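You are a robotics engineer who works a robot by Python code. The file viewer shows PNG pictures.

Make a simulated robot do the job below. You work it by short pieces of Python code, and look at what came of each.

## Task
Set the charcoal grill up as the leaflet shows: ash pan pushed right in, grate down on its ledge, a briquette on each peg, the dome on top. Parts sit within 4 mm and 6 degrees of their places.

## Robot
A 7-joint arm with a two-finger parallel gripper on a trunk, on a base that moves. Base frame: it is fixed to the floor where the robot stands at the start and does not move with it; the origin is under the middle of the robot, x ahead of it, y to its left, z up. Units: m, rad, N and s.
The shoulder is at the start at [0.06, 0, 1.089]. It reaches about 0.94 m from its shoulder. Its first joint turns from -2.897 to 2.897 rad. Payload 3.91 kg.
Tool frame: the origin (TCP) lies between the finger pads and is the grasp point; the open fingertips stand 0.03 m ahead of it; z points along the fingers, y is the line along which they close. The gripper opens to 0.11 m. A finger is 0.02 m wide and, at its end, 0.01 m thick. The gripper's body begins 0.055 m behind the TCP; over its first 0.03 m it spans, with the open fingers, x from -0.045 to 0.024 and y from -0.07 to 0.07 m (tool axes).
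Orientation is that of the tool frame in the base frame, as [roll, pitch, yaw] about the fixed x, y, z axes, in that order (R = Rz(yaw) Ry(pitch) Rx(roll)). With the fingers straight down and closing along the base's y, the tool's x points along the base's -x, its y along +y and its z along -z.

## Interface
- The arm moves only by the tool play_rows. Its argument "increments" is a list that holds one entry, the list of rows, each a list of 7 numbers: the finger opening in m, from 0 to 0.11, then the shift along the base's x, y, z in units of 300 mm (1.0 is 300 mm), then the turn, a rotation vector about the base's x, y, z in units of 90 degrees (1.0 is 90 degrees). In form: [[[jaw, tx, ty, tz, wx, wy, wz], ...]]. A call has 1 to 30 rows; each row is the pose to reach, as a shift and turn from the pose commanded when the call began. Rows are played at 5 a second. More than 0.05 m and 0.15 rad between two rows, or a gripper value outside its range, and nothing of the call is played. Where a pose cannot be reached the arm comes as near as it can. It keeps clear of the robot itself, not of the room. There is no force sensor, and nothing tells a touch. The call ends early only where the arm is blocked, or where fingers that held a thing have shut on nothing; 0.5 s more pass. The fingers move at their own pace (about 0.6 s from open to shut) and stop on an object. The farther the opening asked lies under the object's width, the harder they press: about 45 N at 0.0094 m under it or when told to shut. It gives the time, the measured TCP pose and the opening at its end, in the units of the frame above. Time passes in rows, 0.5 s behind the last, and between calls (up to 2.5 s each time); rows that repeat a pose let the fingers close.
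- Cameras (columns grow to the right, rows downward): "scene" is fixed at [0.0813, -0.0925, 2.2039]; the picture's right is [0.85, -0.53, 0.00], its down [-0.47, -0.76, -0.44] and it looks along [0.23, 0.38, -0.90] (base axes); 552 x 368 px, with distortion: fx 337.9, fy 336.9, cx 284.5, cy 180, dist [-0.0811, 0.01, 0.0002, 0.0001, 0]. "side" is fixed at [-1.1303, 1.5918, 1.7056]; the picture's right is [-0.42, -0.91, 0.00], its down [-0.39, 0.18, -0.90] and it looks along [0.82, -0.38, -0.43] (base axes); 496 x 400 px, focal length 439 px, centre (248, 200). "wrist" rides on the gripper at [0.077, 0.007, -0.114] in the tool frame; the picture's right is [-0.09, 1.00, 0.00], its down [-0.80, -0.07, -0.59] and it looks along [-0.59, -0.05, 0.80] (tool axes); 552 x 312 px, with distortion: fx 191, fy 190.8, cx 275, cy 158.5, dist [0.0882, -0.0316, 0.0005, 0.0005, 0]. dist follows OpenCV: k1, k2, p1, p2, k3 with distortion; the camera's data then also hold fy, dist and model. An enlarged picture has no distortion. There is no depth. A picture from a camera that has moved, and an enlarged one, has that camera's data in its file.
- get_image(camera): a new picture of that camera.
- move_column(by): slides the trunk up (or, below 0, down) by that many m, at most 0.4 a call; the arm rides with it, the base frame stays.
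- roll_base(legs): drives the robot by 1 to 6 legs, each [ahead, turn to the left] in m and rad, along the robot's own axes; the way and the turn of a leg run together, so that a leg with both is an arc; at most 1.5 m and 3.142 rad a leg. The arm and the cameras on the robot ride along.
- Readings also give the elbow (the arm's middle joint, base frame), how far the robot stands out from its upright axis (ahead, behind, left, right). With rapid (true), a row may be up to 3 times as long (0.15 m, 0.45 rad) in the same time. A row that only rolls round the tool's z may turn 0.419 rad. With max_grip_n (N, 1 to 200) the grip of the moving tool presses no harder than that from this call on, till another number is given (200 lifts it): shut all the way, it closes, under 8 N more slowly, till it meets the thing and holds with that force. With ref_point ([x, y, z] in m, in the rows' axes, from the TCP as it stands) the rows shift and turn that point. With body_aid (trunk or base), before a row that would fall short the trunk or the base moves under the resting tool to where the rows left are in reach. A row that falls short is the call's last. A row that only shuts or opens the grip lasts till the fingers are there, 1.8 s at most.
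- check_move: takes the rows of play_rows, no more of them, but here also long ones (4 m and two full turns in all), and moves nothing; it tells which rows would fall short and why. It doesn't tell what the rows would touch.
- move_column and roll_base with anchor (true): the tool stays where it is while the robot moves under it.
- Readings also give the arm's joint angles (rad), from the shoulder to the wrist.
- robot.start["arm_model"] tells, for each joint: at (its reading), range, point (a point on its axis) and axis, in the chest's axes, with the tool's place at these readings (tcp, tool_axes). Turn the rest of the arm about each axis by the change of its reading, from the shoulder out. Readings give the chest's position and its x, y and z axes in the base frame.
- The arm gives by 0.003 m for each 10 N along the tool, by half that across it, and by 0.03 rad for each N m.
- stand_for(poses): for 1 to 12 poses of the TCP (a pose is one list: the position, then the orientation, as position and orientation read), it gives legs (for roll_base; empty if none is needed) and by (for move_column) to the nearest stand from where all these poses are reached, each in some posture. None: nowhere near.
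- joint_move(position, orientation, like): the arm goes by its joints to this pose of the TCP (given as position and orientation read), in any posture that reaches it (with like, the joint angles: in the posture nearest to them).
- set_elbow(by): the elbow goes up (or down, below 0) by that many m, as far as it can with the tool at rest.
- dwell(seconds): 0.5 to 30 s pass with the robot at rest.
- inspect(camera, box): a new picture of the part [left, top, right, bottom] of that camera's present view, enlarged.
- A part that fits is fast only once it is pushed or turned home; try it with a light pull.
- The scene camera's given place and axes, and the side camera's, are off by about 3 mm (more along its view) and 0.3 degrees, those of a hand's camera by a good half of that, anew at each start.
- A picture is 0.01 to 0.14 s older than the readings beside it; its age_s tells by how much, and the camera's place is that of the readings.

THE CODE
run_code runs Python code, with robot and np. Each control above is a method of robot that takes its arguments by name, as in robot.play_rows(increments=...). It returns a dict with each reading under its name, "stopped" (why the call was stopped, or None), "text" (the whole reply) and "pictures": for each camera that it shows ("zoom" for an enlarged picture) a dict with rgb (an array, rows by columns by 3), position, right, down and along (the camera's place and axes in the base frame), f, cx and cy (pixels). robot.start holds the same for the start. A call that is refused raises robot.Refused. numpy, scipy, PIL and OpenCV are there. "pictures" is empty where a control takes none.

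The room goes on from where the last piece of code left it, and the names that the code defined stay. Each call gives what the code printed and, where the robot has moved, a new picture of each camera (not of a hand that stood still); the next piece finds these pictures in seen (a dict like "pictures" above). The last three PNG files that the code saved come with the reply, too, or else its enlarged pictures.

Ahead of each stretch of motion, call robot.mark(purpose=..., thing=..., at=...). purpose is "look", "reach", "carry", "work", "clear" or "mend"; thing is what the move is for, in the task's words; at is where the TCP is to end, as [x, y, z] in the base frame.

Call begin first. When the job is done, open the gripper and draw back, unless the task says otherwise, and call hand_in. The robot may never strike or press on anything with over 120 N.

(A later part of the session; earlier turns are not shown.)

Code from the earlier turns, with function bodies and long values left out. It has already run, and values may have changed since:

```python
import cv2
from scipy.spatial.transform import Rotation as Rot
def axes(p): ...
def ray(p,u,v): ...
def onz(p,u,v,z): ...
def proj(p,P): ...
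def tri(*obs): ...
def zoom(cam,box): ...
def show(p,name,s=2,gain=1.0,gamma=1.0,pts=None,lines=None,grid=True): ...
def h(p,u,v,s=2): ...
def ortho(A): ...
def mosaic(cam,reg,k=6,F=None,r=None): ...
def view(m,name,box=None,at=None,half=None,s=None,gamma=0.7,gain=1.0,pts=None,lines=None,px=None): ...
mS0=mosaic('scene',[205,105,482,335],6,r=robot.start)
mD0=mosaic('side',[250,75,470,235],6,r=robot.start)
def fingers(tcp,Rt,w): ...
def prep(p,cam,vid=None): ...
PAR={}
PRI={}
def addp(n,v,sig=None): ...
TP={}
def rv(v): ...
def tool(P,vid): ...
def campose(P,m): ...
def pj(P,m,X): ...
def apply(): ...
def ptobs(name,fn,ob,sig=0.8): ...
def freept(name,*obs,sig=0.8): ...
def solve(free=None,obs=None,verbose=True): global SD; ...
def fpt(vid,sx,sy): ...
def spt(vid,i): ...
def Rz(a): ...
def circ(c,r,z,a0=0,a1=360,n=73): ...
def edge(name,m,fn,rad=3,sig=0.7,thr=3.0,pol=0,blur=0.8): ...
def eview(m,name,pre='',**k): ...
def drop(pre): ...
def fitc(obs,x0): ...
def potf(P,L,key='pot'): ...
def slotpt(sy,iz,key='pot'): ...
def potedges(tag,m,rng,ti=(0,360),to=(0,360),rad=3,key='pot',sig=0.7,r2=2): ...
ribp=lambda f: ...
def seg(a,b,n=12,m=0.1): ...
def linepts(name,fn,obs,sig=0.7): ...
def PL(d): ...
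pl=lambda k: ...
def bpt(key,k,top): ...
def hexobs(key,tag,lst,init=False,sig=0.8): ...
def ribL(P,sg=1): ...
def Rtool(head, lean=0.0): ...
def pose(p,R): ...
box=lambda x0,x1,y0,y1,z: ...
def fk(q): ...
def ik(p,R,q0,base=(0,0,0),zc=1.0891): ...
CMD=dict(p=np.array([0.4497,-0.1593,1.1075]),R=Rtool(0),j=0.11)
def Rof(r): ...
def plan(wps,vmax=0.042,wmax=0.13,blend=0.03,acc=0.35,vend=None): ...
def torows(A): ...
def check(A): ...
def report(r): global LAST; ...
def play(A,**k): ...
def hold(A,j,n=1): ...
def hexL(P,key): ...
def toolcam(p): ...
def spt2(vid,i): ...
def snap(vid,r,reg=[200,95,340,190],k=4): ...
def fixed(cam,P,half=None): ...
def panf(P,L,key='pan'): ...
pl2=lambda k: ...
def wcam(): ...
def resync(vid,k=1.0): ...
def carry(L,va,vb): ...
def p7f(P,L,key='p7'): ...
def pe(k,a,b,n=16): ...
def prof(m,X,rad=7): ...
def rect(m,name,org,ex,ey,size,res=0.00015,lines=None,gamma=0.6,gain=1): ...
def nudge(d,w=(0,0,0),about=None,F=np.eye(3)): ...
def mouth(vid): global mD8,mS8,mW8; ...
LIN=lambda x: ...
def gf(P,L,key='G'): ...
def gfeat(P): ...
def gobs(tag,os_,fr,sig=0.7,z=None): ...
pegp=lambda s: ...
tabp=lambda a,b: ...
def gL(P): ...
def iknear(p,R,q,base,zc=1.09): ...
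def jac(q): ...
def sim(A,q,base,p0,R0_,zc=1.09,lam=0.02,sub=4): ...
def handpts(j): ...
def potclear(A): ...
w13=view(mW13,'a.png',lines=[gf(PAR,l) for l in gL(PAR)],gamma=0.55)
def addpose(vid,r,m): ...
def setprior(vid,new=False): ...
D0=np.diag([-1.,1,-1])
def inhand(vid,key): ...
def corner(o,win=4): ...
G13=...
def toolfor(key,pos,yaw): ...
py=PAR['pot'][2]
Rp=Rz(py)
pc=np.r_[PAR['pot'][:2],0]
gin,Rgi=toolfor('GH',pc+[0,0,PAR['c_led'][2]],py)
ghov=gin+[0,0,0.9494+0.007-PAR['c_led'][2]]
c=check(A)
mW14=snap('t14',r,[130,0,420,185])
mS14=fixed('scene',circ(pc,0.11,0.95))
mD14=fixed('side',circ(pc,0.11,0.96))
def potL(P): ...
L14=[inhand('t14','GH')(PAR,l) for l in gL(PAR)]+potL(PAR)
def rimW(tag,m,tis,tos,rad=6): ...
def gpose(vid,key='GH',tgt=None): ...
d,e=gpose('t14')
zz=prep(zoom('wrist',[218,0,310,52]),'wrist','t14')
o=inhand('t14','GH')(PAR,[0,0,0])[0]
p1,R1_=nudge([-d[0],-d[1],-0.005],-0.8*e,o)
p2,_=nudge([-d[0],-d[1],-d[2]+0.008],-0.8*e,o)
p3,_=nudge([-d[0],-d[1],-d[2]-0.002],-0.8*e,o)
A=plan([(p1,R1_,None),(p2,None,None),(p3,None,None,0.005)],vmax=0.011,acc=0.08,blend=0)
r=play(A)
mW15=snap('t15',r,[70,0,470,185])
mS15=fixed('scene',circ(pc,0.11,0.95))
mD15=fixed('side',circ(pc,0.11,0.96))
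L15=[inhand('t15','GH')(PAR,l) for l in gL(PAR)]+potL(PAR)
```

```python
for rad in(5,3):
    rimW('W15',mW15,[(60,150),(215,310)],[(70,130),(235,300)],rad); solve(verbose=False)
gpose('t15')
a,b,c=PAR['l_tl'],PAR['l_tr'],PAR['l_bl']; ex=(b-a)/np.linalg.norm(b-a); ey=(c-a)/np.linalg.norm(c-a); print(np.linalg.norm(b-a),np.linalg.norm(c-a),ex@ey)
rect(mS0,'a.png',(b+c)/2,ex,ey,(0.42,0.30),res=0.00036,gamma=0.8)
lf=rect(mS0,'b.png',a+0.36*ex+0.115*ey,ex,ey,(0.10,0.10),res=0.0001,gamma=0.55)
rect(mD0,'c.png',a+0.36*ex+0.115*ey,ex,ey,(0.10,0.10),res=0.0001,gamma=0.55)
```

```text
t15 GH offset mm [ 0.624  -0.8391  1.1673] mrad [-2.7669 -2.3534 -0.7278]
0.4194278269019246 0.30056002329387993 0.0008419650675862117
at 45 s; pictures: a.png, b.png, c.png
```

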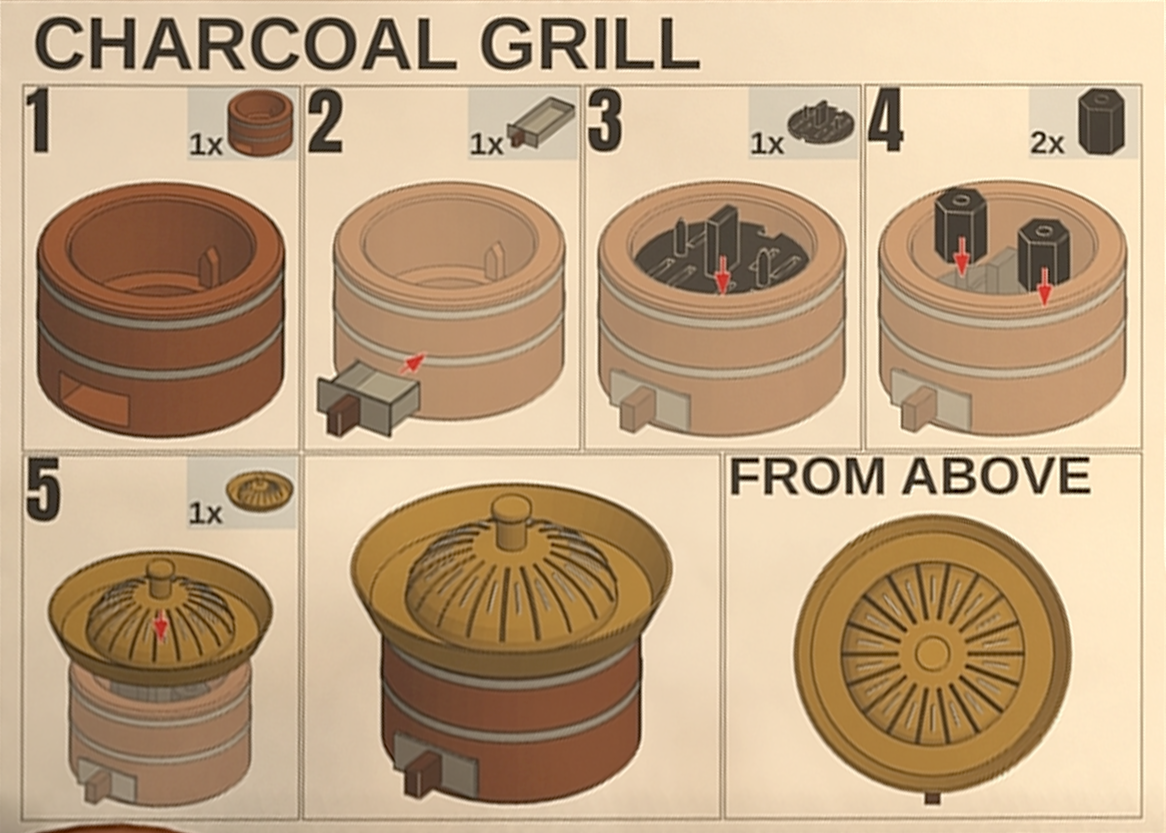

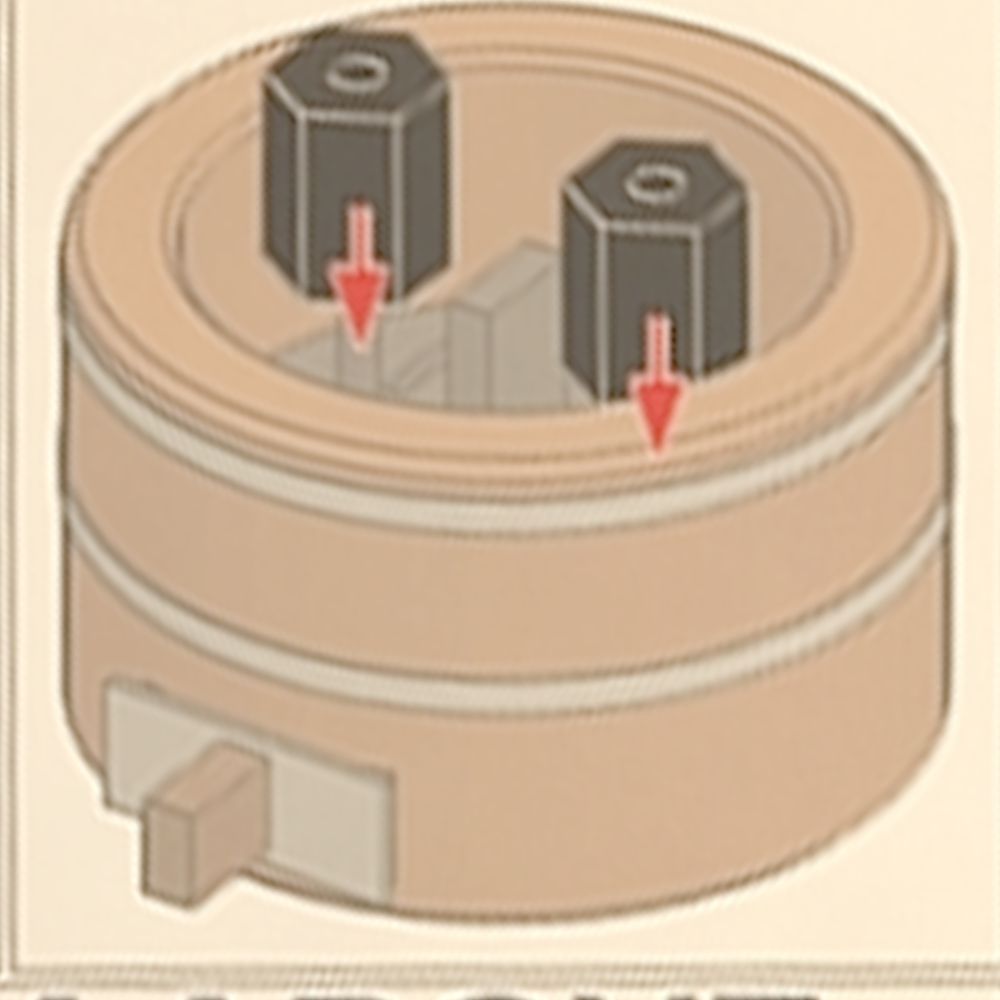

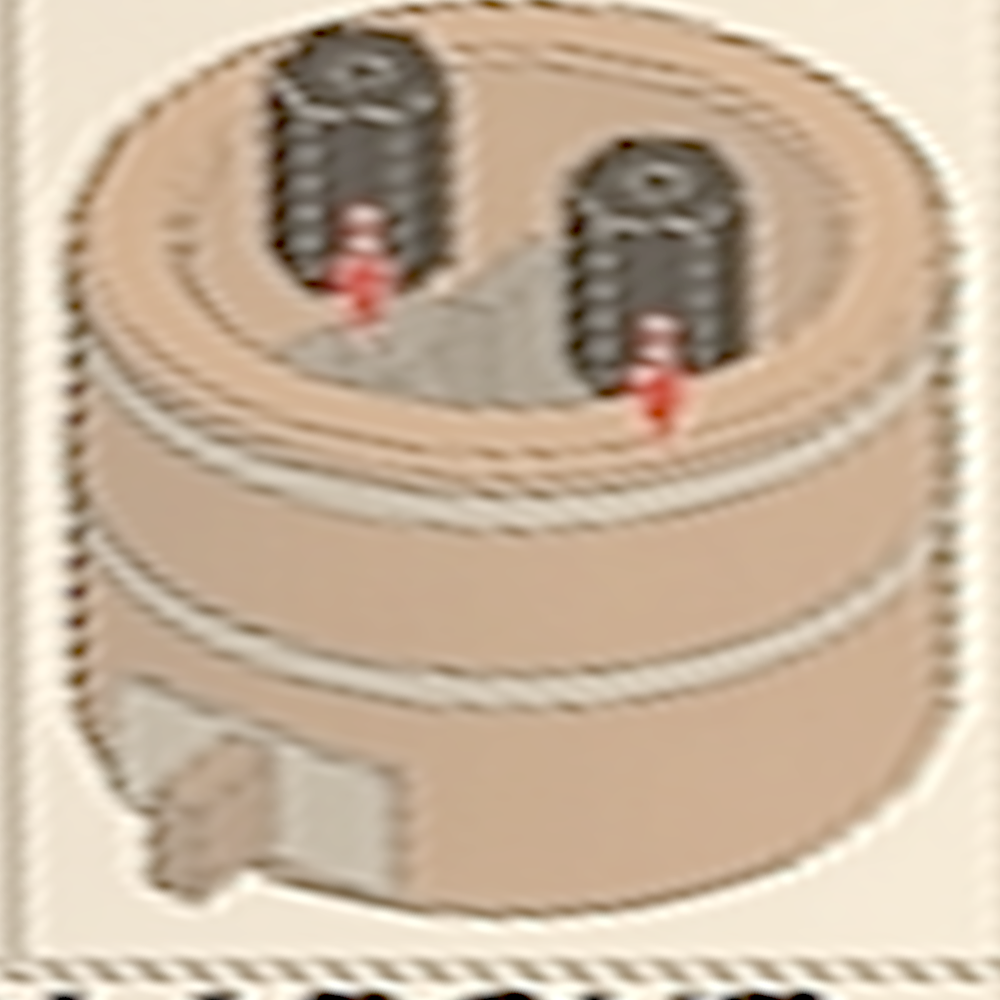

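```python
GO=inhand('t15','GH')(PAR,[0,0,0])[0]; PEG={s:inhand('t15','GH')(PAR,[0,s*PAR['gd'][7],PAR['gd'][1]])[0] for s in(1,-1)}; print(GO,PEG)
up=CMD['p']+[0,0,0.085]
robot.mark(purpose='clear',thing='grate',at=[float(v) for v in up])
A=hold([],0.036); CMD['j']=0.036
A+=plan([(CMD['p']+[0,0,0.05],None,None),(up,Rtool(np.radians(26)),0.055)],vmax=0.03,acc=0.25,blend=0.008)
r=play(A); assert r['stopped'] is None
mW16=snap('t16',r,[130,0,420,185])
addp('G2',[GO[0],GO[1],GO[2],0,0,py],[.003,.003,.003,.02,.02,.02])
def g2f(P,L): return np.atleast_2d(L)@(rv([*P['G2'][3:5],0])@Rz(P['G2'][5])).T+P['G2'][:3]
w16=view(mW16,'a.png',lines=[g2f(PAR,l) for l in gL(PAR)]+potL(PAR),gamma=0.5,box=[250,50,950,650])
```

```text
[0.5076 0.1461 0.8762] {1: array([0.4953, 0.1874, 0.8829]), -1: array([0.5198, 0.1048, 0.8831])}
t 47.6 stopped None pos [0.5072 0.1459 1.0124] err mm [-0.194  -0.0253  0.3313] rot err mrad [-6.8295 -3.3175 -3.1929] w 0.0562 q [-0.358, 0.806, -0.22, 1.203, 0.168, 1.148, -0.318] chest [-0.1675, 0.0011, 1.0903]
t16 true-cmd mm [-0.2416 -0.7975 -0.4034] mrad [-6.6107 -0.5944 -3.5024]
at 48 s; pictures: scene, wrist, side, a.png
```

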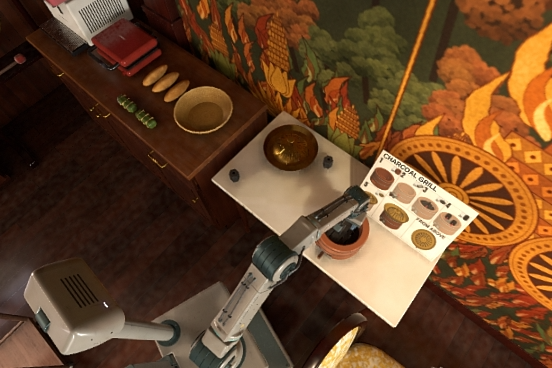

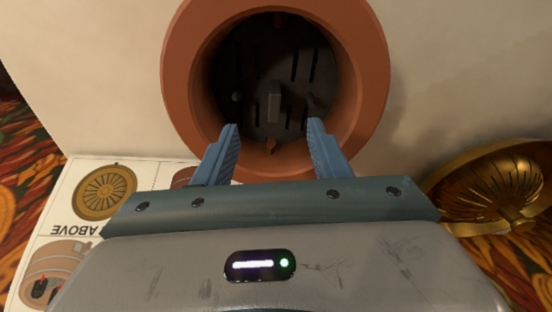

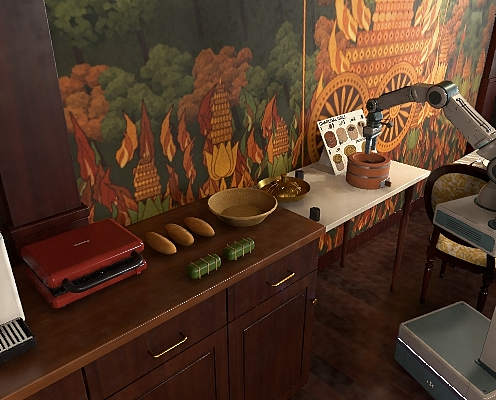

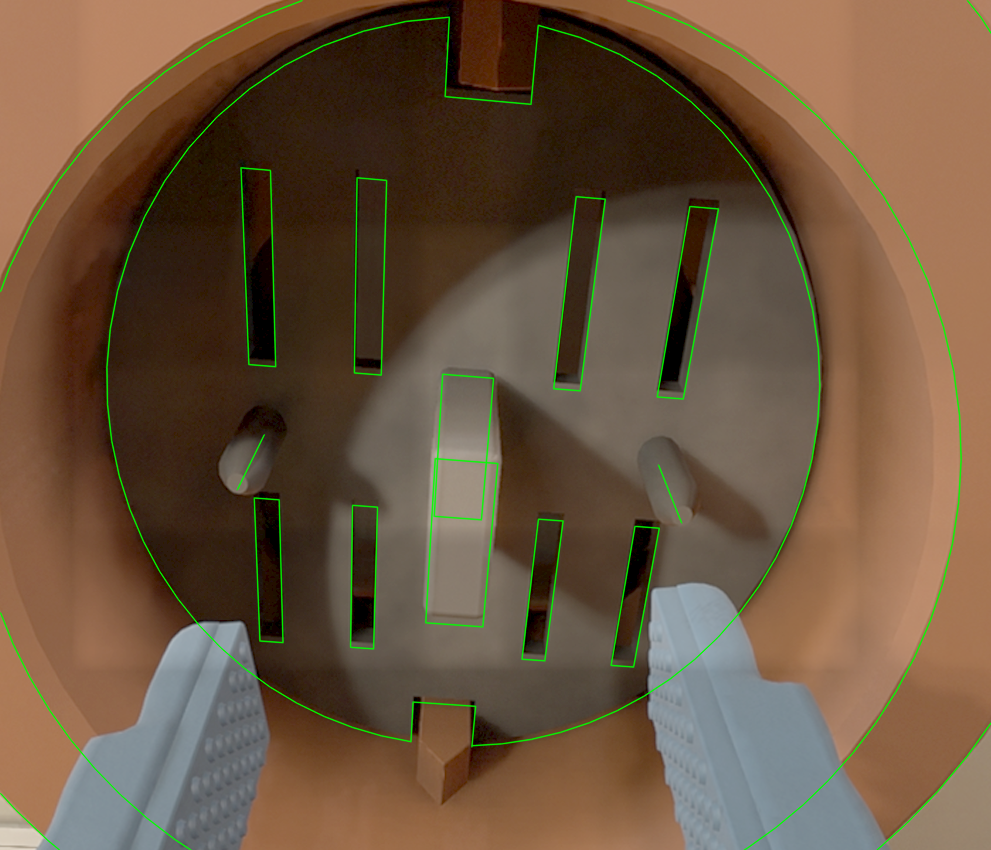

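```python
gobs('G2_16_',[w16(*q) for q in[(691,198),(719,201),(659,391),(685,393),(555,383),(581,385),(606,191),(355,369),(381,371),(250,360),(275,362),(255,493),(637,519),(660,521),(539,513),(523,654),(545,655),(351,643),(374,644),(413,697),(476,700)]],g2f,1.0)
for s,q in((-1,(237,483)),(1,(683,514))): ptobs(f'G2_16p{s}',lambda P,s=s:g2f(P,[0,s*P['gd'][7],P['gd'][8]]),w16(*q),0.8)
for rad in(6,3):
    rimW('W16',mW16,[(70,160),(235,320)],[(70,150),(250,330)],rad); solve(verbose=False)
print(PAR['G2'],SD['G2'],PAR['pot'],PAR['t16'])
b2=np.r_[PAR['B2'][:2],PAR['zt'][0]+0.0575]
robot.mark(purpose='reach',thing='briquette',at=[float(v) for v in b2])
r=robot.roll_base(legs=[[0.24,0.5]]); print(r['text']); LAST=r
mW17=snap('t17',r,[60,0,420,185])
CMD['p'],CMD['R']=tool(PAR,'t17')
BASE=(r['chest position'][0],r['chest position'][1],np.arctan2(r['chest axes'][0][1],r['chest axes'][0][0])); print(BASE)
w17=view(mW17,'a.png',lines=hexL(PAR,'B2'),pts=[PAR['knob']],gamma=0.6)
mS17=fixed('scene',circ(pc,0.11,0.95));s17=view(mS17,'b.png',lines=[g2f(PAR,l) for l in gL(PAR)]+potL(PAR),at=pc+[0,0,.92],half=0.13,gamma=0.5)
```

```text
[ 0.5067  0.1462  0.8759 -0.0014 -0.0015  0.2912] [0.0003 0.0003 0.0007 0.0048 0.0044 0.0023] [0.5069 0.1469 0.2884] [ 0.0004  0.0007  0.0004 -0.0002 -0.0009  0.0001]
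clock: 50.0
position: [0.5846, 0.5097, 1.012]
orientation: [-3.135, 0.001, -2.192]
gripper_width: 0.0562
joint angles: [-0.356, 0.805, -0.22, 1.204, 0.168, 1.145, -0.316]
elbow: [0.3187, 0.3063, 1.3247]
trunk travel left (down, up): [-0.535, 0.075]
robot x, y, heading: [0.0668, 0.0592, 0.498]
stands out: [0.723, 0.257, 0.262, 0.258]
chest position: [0.0618, 0.0574, 1.0898]
chest axes: [[0.8784, 0.4778, -0.0002], [-0.4778, 0.8784, -0.0001], [0.0001, 0.0002, 1.0]]
t17 true-cmd mm [ 79.1622 361.989   -1.3828] mrad [ -2.9752  -3.4483 494.3719]
(0.0618, 0.0574, np.float64(0.4981814442967623))
at 50 s; pictures: scene, wrist, side, a.png, b.png
```

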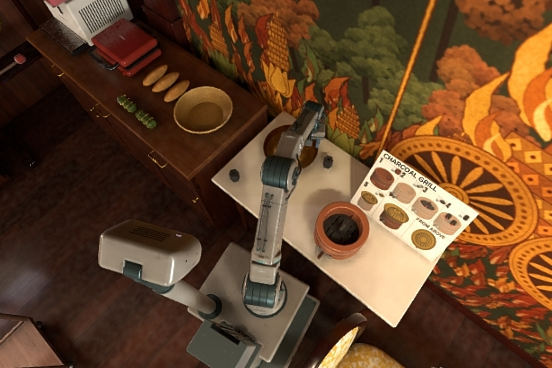

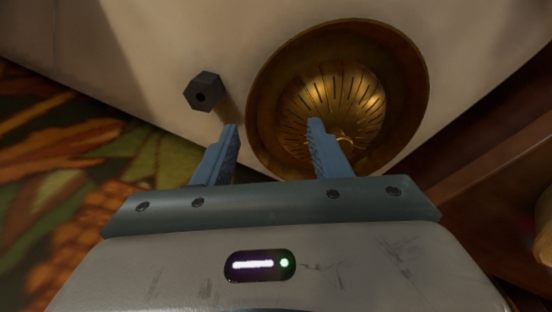

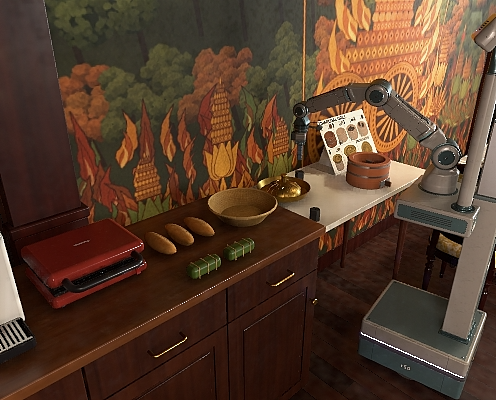

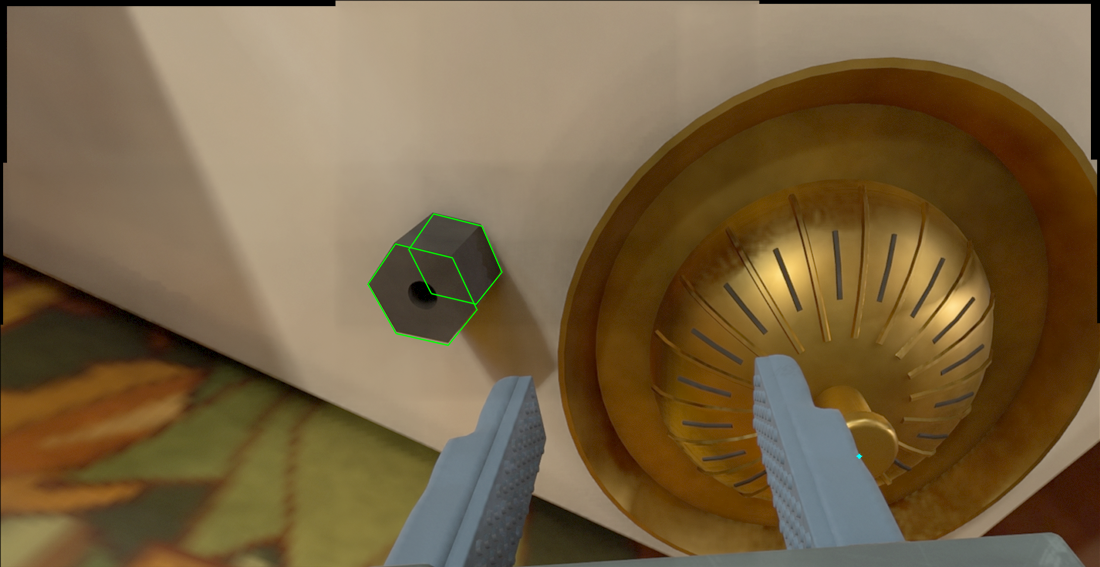

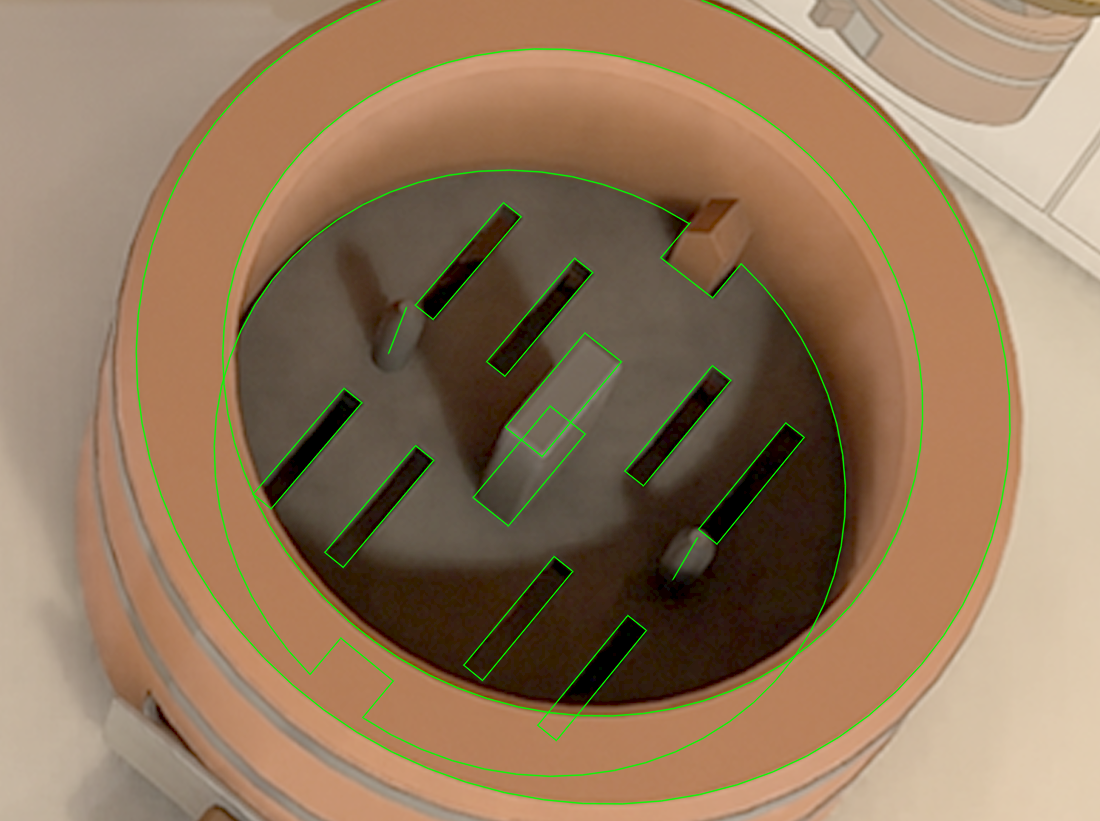

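```python
mW17d=prep(mosaic('wrist',[240,10,436,185],4),'wrist','t17');apply()
wb=view(mW17,'t.png',at=np.r_[PAR['B2'][:2],0.86],half=0.04)
def hexedges(key,tag,m,ks,top=1,rad=3):
    for k in ks: edge(f'{key}{tag}e{top}{k}',m,lambda P,k=k:seg(bpt(key,k,top)(P),bpt(key,k+1,top)(P),8,0.15),rad=rad,sig=1.0,thr=1.5)
hexedges('B2','w17',mW17,range(6)); solve(verbose=False); print(PAR['B2'],SD['B2'],PAR['t17'])
CMD['p'],CMD['R']=tool(PAR,'t17')
BZ=0.0535
b2=np.r_[PAR['B2'][:2],PAR['zt'][0]+BZ]; Rb=Rtool(PAR['B2'][2]+np.pi/3)
A=plan([(b2+[0,0,0.06],Rb,0.06),(b2,Rb,0.058,0.018)],vmax=0.033,acc=0.2,blend=0.025)
print(np.round([np.r_[(p-b2)*1000] for p,R,j in A[-7:]],1))
A=hold(A,0.058);A=hold(A,0.0)
r=play(A,max_grip_n=25)
mW18=snap('t18',r,[200,60,340,185])
w18=view(mW18,'a.png',lines=hexL(PAR,'B2'),gamma=0.55)
```

```text
[0.6656 0.4539 0.1016] [0.0004 0.0004 0.0078] [-0.0009  0.0012  0.001  -0.0003 -0.0012  0.0008]
[[-21.3  14.7  80.7]
 [ -6.1   4.2  65.1]
 [ -0.3   0.2  49.2]
 [  0.    0.   32.1]
 [  0.    0.   15.2]
 [  0.    0.    3.8]
 [  0.    0.   -0. ]]
t 53.8 stopped None pos [0.6647 0.4555 0.8738] err mm [-0.8738  1.6287 -0.1907] rot err mrad [ 1.155   0.1309 -0.1835] w 0.0385 q [-0.161, 1.063, -0.14, 1.101, 0.147, 0.984, -0.639] chest [0.0617, 0.0573, 1.0897]
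t18 true-cmd mm [-0.9799  1.0476  0.6034] mrad [ 1.4071 -0.0323  0.3917]
at 54 s; pictures: scene, wrist, side, t.png, a.png
```

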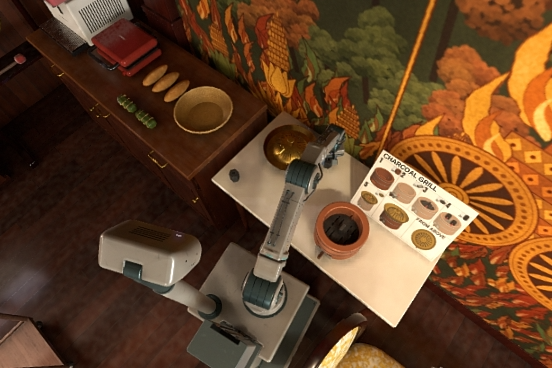

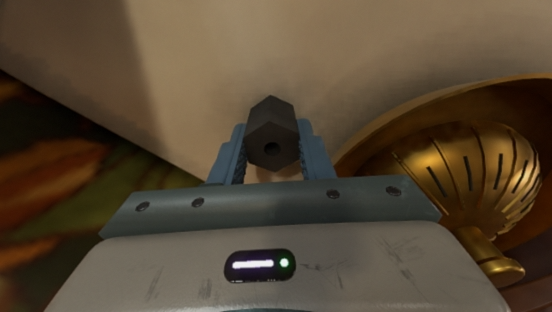

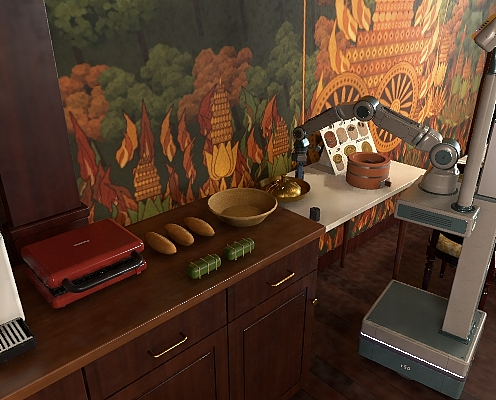

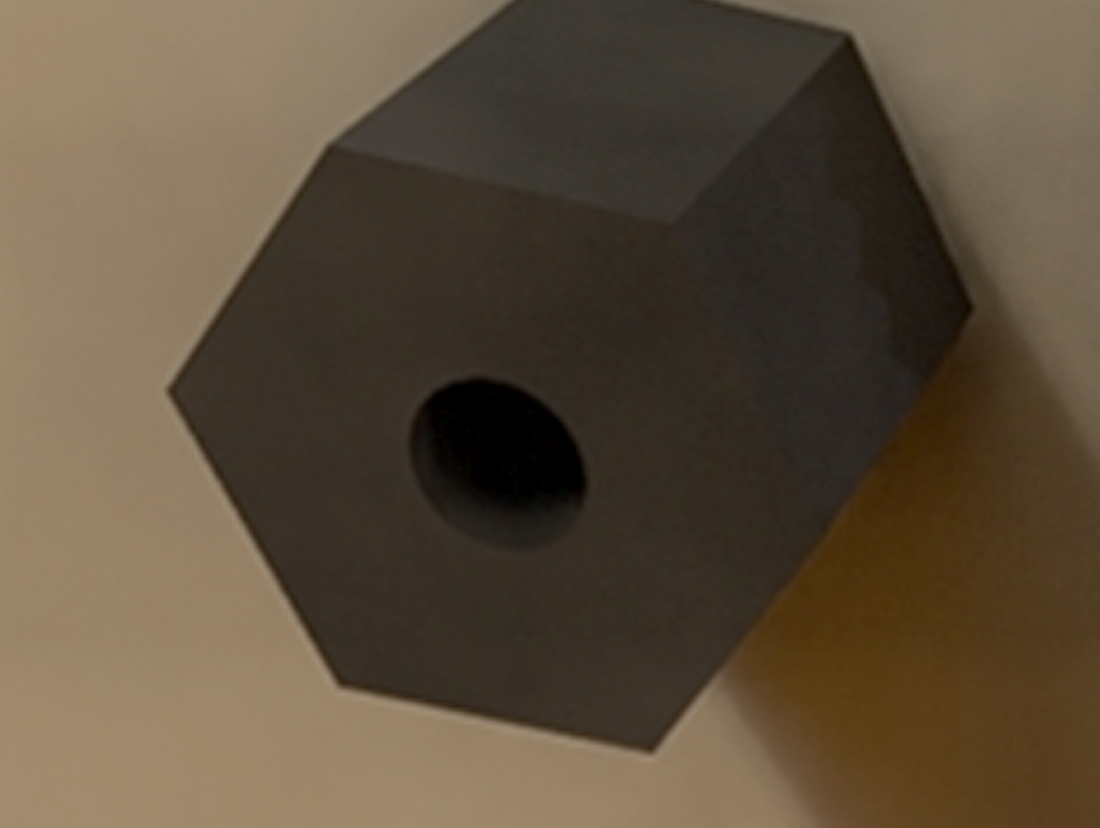

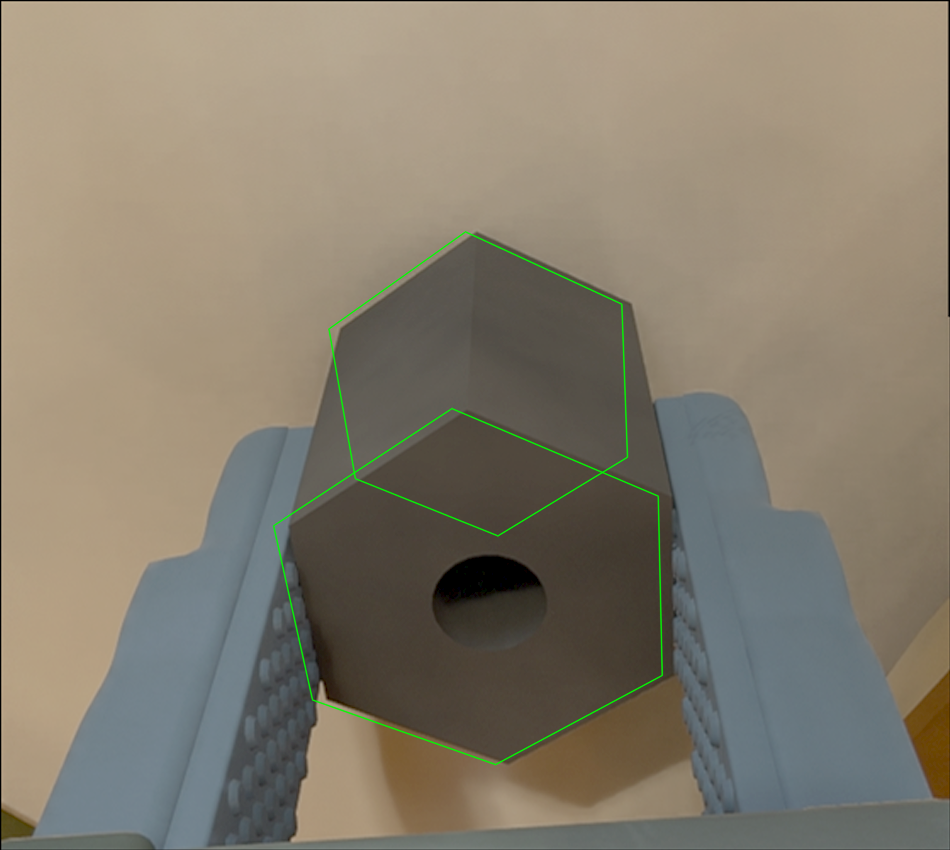

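```python
def hexv(P,k,top): return [P['bd'][0]*np.cos(k*np.pi/3),P['bd'][0]*np.sin(k*np.pi/3),top*P['bd'][1]]
def briqhand(key,vid,lst,cen):
    addp(key,[0,0,-(tool(PAR,vid)[0][2]-PAR['zt'][0]),0,0,0],[.003,.001,.0008,.003,.004,.003]); f=inhand(vid,key)
    for i,(o,top) in enumerate(lst):
        k=int(np.argmin([np.linalg.norm(pj(PAR,o[0],f(PAR,hexv(PAR,k,top)))[0]-o[1:]) for k in range(6)]))
        ptobs(f'{key}_{i}',lambda P,k=k,top=top:f(P,hexv(P,k,top)),o,1.0)
    ptobs(f'{key}_c',lambda P:f(P,[0,0,P['bd'][1]]),cen,1.5)
    solve(free=[key,'bd'],verbose=True); print(PAR[key],SD[key],PAR['bd'])
briqhand('BH2','t18',[(w18(*q),1) for q in[(289,524),(467,409),(672,497),(673,676),(508,764),(326,698)]]+[(w18(*q),0) for q in[(340,327),(476,232),(632,304)]],w18(490,604))
def pegpos(s): return g2f(PAR,[0,s*PAR['gd'][7],PAR['gd'][1]])[0]
t,R=tool(PAR,'t18'); CMD['p']=CMD['p']+0.7*(t-CMD['p'])
bin_,Rbi=toolfor('BH2',pegpos(-1),PAR['G2'][5]+np.pi/3); bh=bin_+[0,0,0.042]
A=plan([(CMD['p']+[0,0,0.035],None,None),([0.61,0.33,1.03],None,None),(np.r_[bh[:2],1.04],Rbi,None),(bh,Rbi,None,0.018)],vmax=0.04,acc=0.22,blend=0.04)
print(np.round([[np.linalg.norm(p[:2]-pc[:2]),p[2]-0.054-0.9494] for p,R,j in A],3).T)
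c=check(A); assert 'every row' in c['text']
robot.mark(purpose='carry',thing='briquette',at=[float(v) for v in bin_])
r=play(A)
mW19=snap('t19',r,[110,0,430,190])
def bL(vid,key): return [inhand(vid,key)(PAR,[hexv(PAR,k,t) for k in range(7)]) for t in(0,1)]
gpose('t19','BH2',pegpos(-1))
w19=view(mW19,'a.png',lines=bL('t19','BH2')+potL(PAR),gamma=0.5)
mS19=fixed('scene',circ(pc,0.11,0.95));mD19=fixed('side',circ(pc,0.11,0.96))
view(mS19,'b.png',lines=bL('t19','BH2')+potL(PAR),at=pc+[0,0,.94],half=0.13,gamma=0.5);view(mD19,'c.png',lines=bL('t19','BH2')+potL(PAR),at=pc+[0,0,.96],half=0.12)
```

```text
rms 0.44 {'B1w3c': 1.8}
[-0.0006  0.     -0.054  -0.0001  0.002  -0.0016] [0.0002 0.0001 0.0004 0.0021 0.0026 0.0022] [0.0225 0.0515 0.006 ]
[[ 0.346  0.345  0.339  0.319  0.292  0.263  0.234  0.203  0.165  0.127
   0.09   0.055  0.03   0.031  0.041  0.043  0.044  0.044  0.044]
 [-0.125 -0.112 -0.092 -0.071 -0.046 -0.021  0.005  0.025  0.028  0.03
   0.032  0.033  0.035  0.035  0.026  0.01  -0.008 -0.02  -0.025]]
19 rows: every row is in reach
t 57.9 stopped None pos [0.5196 0.104  0.9799] err mm [ 0.3825 -1.3966  1.0676] rot err mrad [3.2578 0.8148 0.6535] w 0.0384 q [0.272, 0.339, -0.216, 2.147, 0.124, 0.668, -1.414] chest [0.0618, 0.0572, 1.0895]
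t19 true-cmd mm [ 0.8926 -2.3481  1.201 ] mrad [ 3.0688  1.8051 -2.2275]
t19 BH2 offset mm [ 0.5665 -1.7014 43.1332] mrad [   3.5546   -0.4731 1049.0746]
at 58 s; pictures: scene, wrist, side, a.png, b.png, c.png
```

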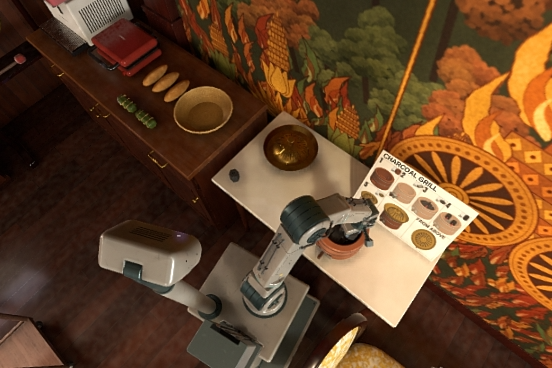

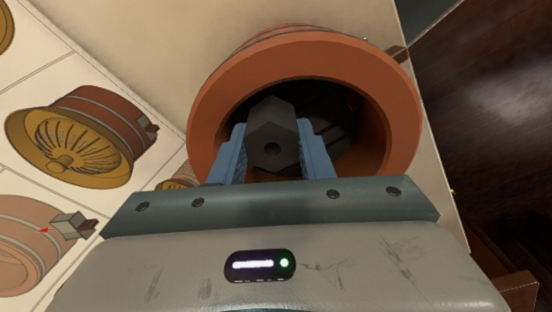

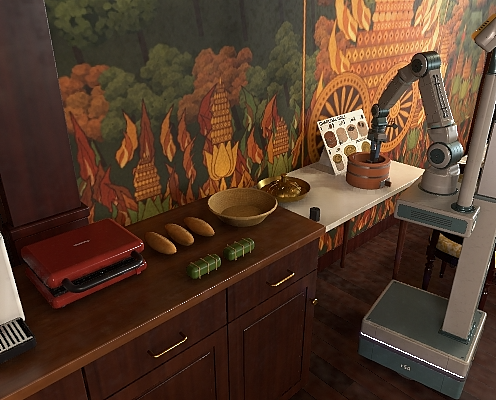

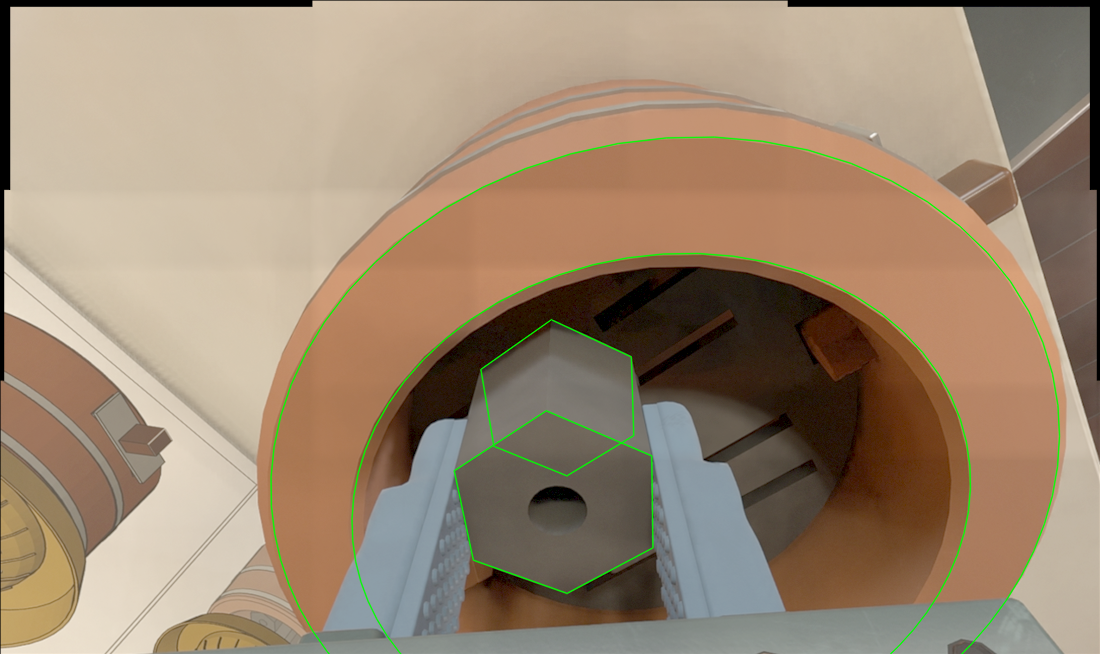

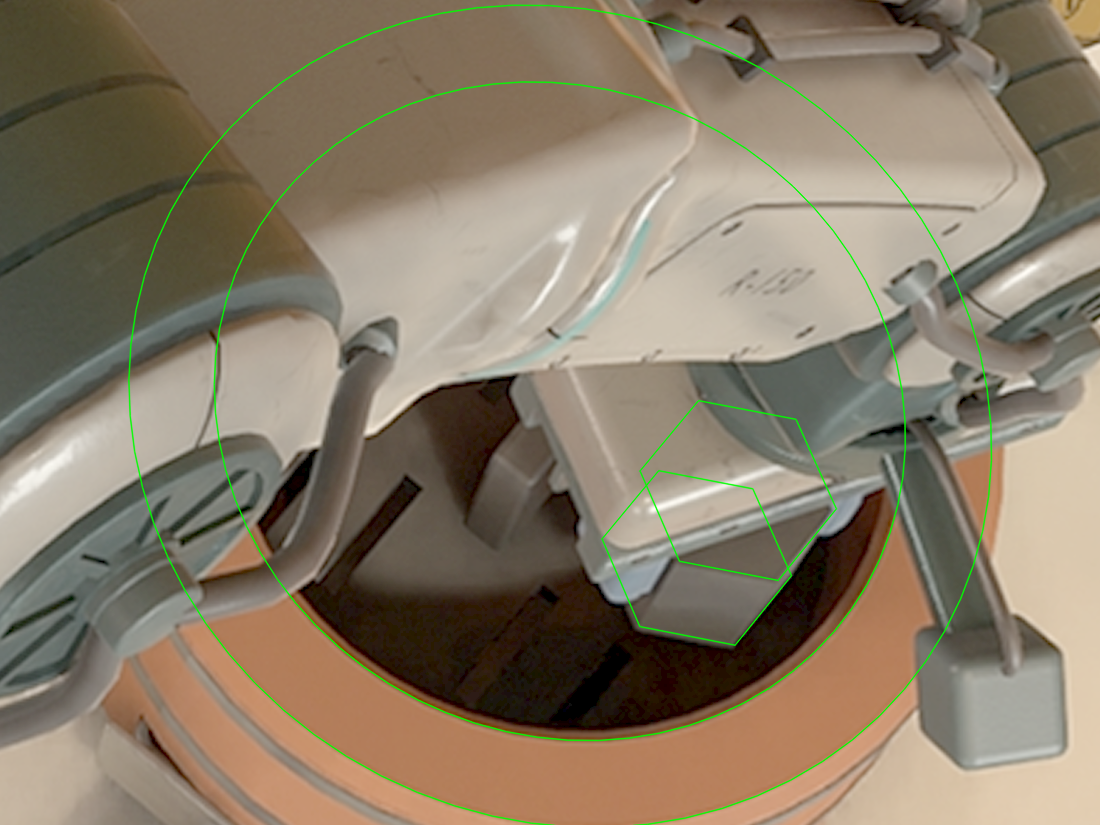

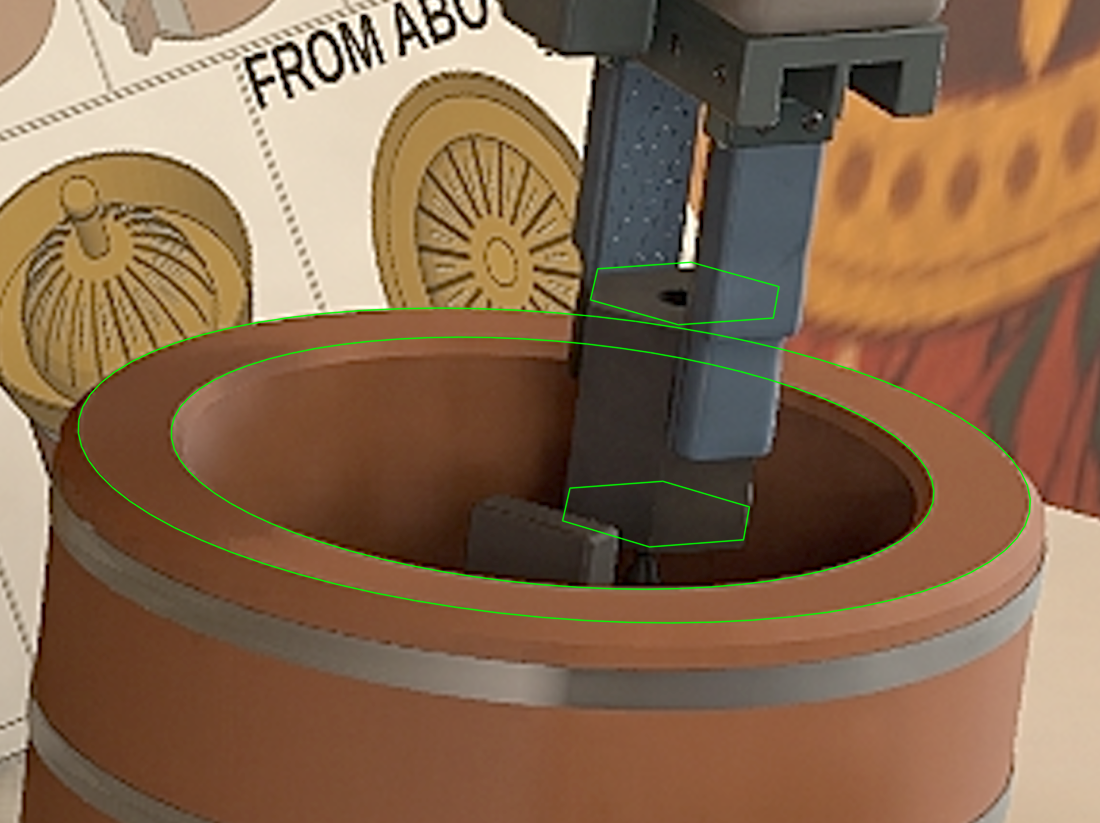

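```python
for rad in(5,3):
    rimW('W19',mW19,[(130,240),(240,345)],[(135,250),(250,375)],rad); solve(free=['t19'],verbose=False)
d,e=gpose('t19','BH2',pegpos(-1)); e[2]=0
o=inhand('t19','BH2')(PAR,[0,0,0])[0]
p1,R1_=nudge([-d[0],-d[1],-0.005],-0.7*e,o);p2,_=nudge([-d[0],-d[1],-d[2]+0.006],-0.7*e,o);p3,_=nudge([-d[0],-d[1],-d[2]-0.0015],-0.7*e,o)
for j in(0.039,0.046):
    X=np.array([[sx*.01,sy*(j/2+0.0135),0] for sx in(1,-1) for sy in(1,-1)])@Rbi.T+bin_; print(j,0.0779-np.linalg.norm(X[:,:2]-pc[:2],axis=1).max())
r=play(plan([(p1,R1_,None),(p2,None,None),(p3,None,None,0.004)],vmax=0.008,acc=0.07,blend=0))
mW20=snap('t20',r,[110,0,450,190])
for rad in(8,3):
    rimW('W20',mW20,[(150,240),(240,345)],[(165,250),(250,350)],rad); solve(free=['t20'],verbose=False)
gpose('t20','BH2',pegpos(-1))
w20=view(mW20,'a.png',lines=bL('t20','BH2')+potL(PAR),gamma=0.5)
```

```text
t19 BH2 offset mm [-0.041  -1.6547 42.5219] mrad [   3.4657   -0.4279 1049.1952]
0.039 0.0053586567720707995
0.046 0.0026946128684557646
t 59.9 stopped None pos [0.52   0.1068 0.9365] err mm [ 0.7254 -0.3811  1.695 ] rot err mrad [ 5.1829 -1.6166 -1.353 ] w 0.0386 q [0.291, 0.428, -0.187, 2.168, 0.155, 0.557, -1.435] chest [0.0613, 0.0572, 1.0897]
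t20 true-cmd mm [-0.5243 -1.1562  3.7716] mrad [ 3.1781  0.9742 -0.5894]
t20 BH2 offset mm [0.5083 1.1181 0.7743] mrad [   1.4827   -1.0825 1048.8275]
at 60 s; pictures: scene, wrist, side, a.png
```

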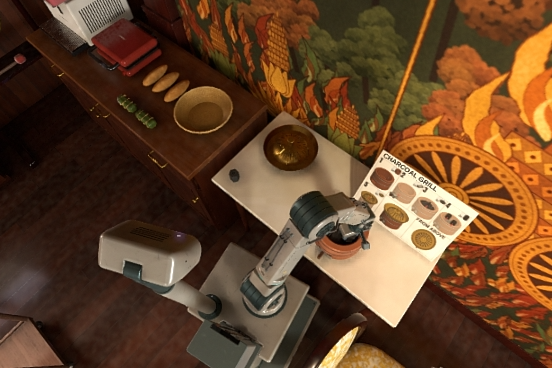

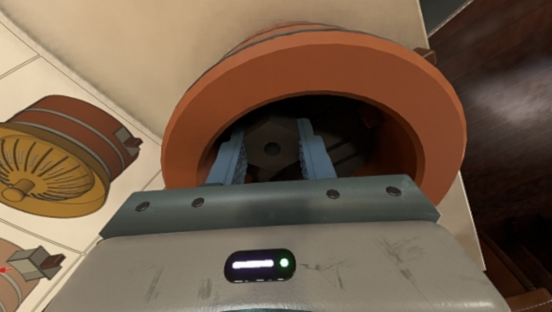

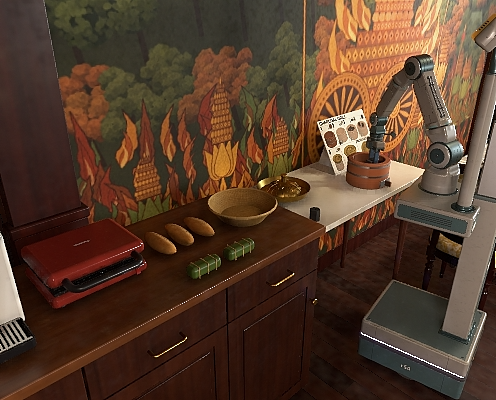

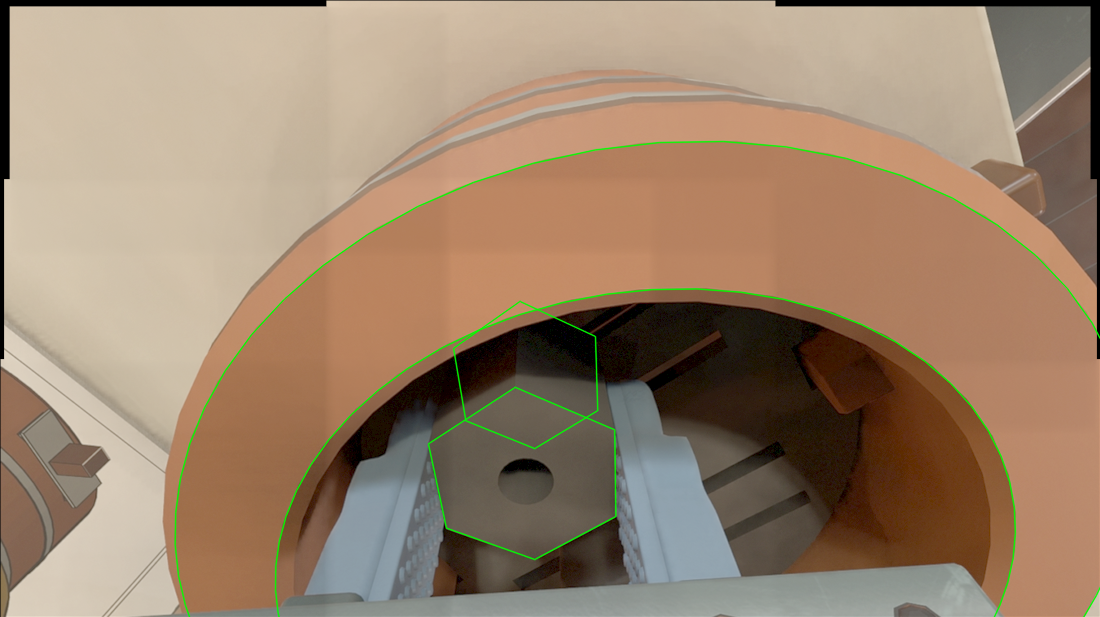

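```python
print(PAR['B1'],SD.get('B1'))
b1=np.r_[PAR['B1'][:2],PAR['zt'][0]+BZ]; Rb=Rtool(PAR['B1'][2]+np.pi/3)
A0=hold([],0.045); CMD['j']=0.045
A=A0+plan([(CMD['p']+[0,0,0.055],None,0.045,0.025),(CMD['p']+[0,0,0.08],None,0.046),(b1+[0.035,-0.07,0.095],Rtool(PAR['B1'][2]+np.pi/3-0.05),0.062),(b1+[0,0,0.055],Rb,0.062),(b1,Rb,0.058,0.02)],vmax=0.046,acc=0.25,blend=0.025)
print(np.round([(p-CMD['p'])*1000 for p,R,j in A[:7]],1),np.round([(p-b1)*1000 for p,R,j in A[-6:]],1))
A=hold(A,0.058);A=hold(A,0.0)
c=check(A); assert 'every row' in c['text']
robot.mark(purpose='reach',thing='briquette',at=[float(v) for v in b1])
r=play(A)
mW21=snap('t21',r,[200,60,340,185])
w21=view(mW21,'a.png',lines=hexL(PAR,'B1'),gamma=0.55)
def bfinal(s): return [(np.array([hexv(PAR,k,t) for k in range(7)])@Rz(PAR['G2'][5]).T+pegpos(s)) for t in(1,)]
mS21=fixed('scene',circ(pc,0.11,0.95));view(mS21,'b.png',lines=bfinal(-1)+[g2f(PAR,l) for l in gL(PAR)][:5],at=pc+[0,0,.92],half=0.12,gamma=0.5)
mD21=fixed('side',circ(pc,0.11,0.96));view(mD21,'c.png',lines=bfinal(-1),at=pc+[0,0,.94],half=0.12,gamma=0.5)
```

```text
[0.2641 0.6207 0.7653] None
[[  0.    0.    0. ]
 [  0.   -0.    4.9]
 [  0.   -0.   19.6]
 [  0.   -0.   42.7]
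 [ -0.2   0.4  68. ]
 [-12.5  25.3  77.4]
 [-31.5  63.5  73.4]] [[ 13.2 -26.4  70.1]
 [  2.9  -5.8  56.9]
 [  0.   -0.1  38.9]
 [  0.    0.   19.6]
 [  0.    0.    4.9]
 [  0.    0.   -0. ]]
25 rows: every row is in reach
t 66.3 stopped None pos [0.2646 0.6211 0.874 ] err mm [0.4864 0.3915 0.0093] rot err mrad [-2.7722 -1.2909 -1.9159] w 0.0386 q [-0.737, 0.815, 0.091, 1.634, -0.105, 0.703, -0.431] chest [0.0616, 0.0574, 1.0897]
t21 true-cmd mm [ 0.749   0.8141 -0.2351] mrad [-4.3018 -1.4903 -2.198 ]
at 66 s; pictures: scene, wrist, side, a.png, b.png, c.png
```

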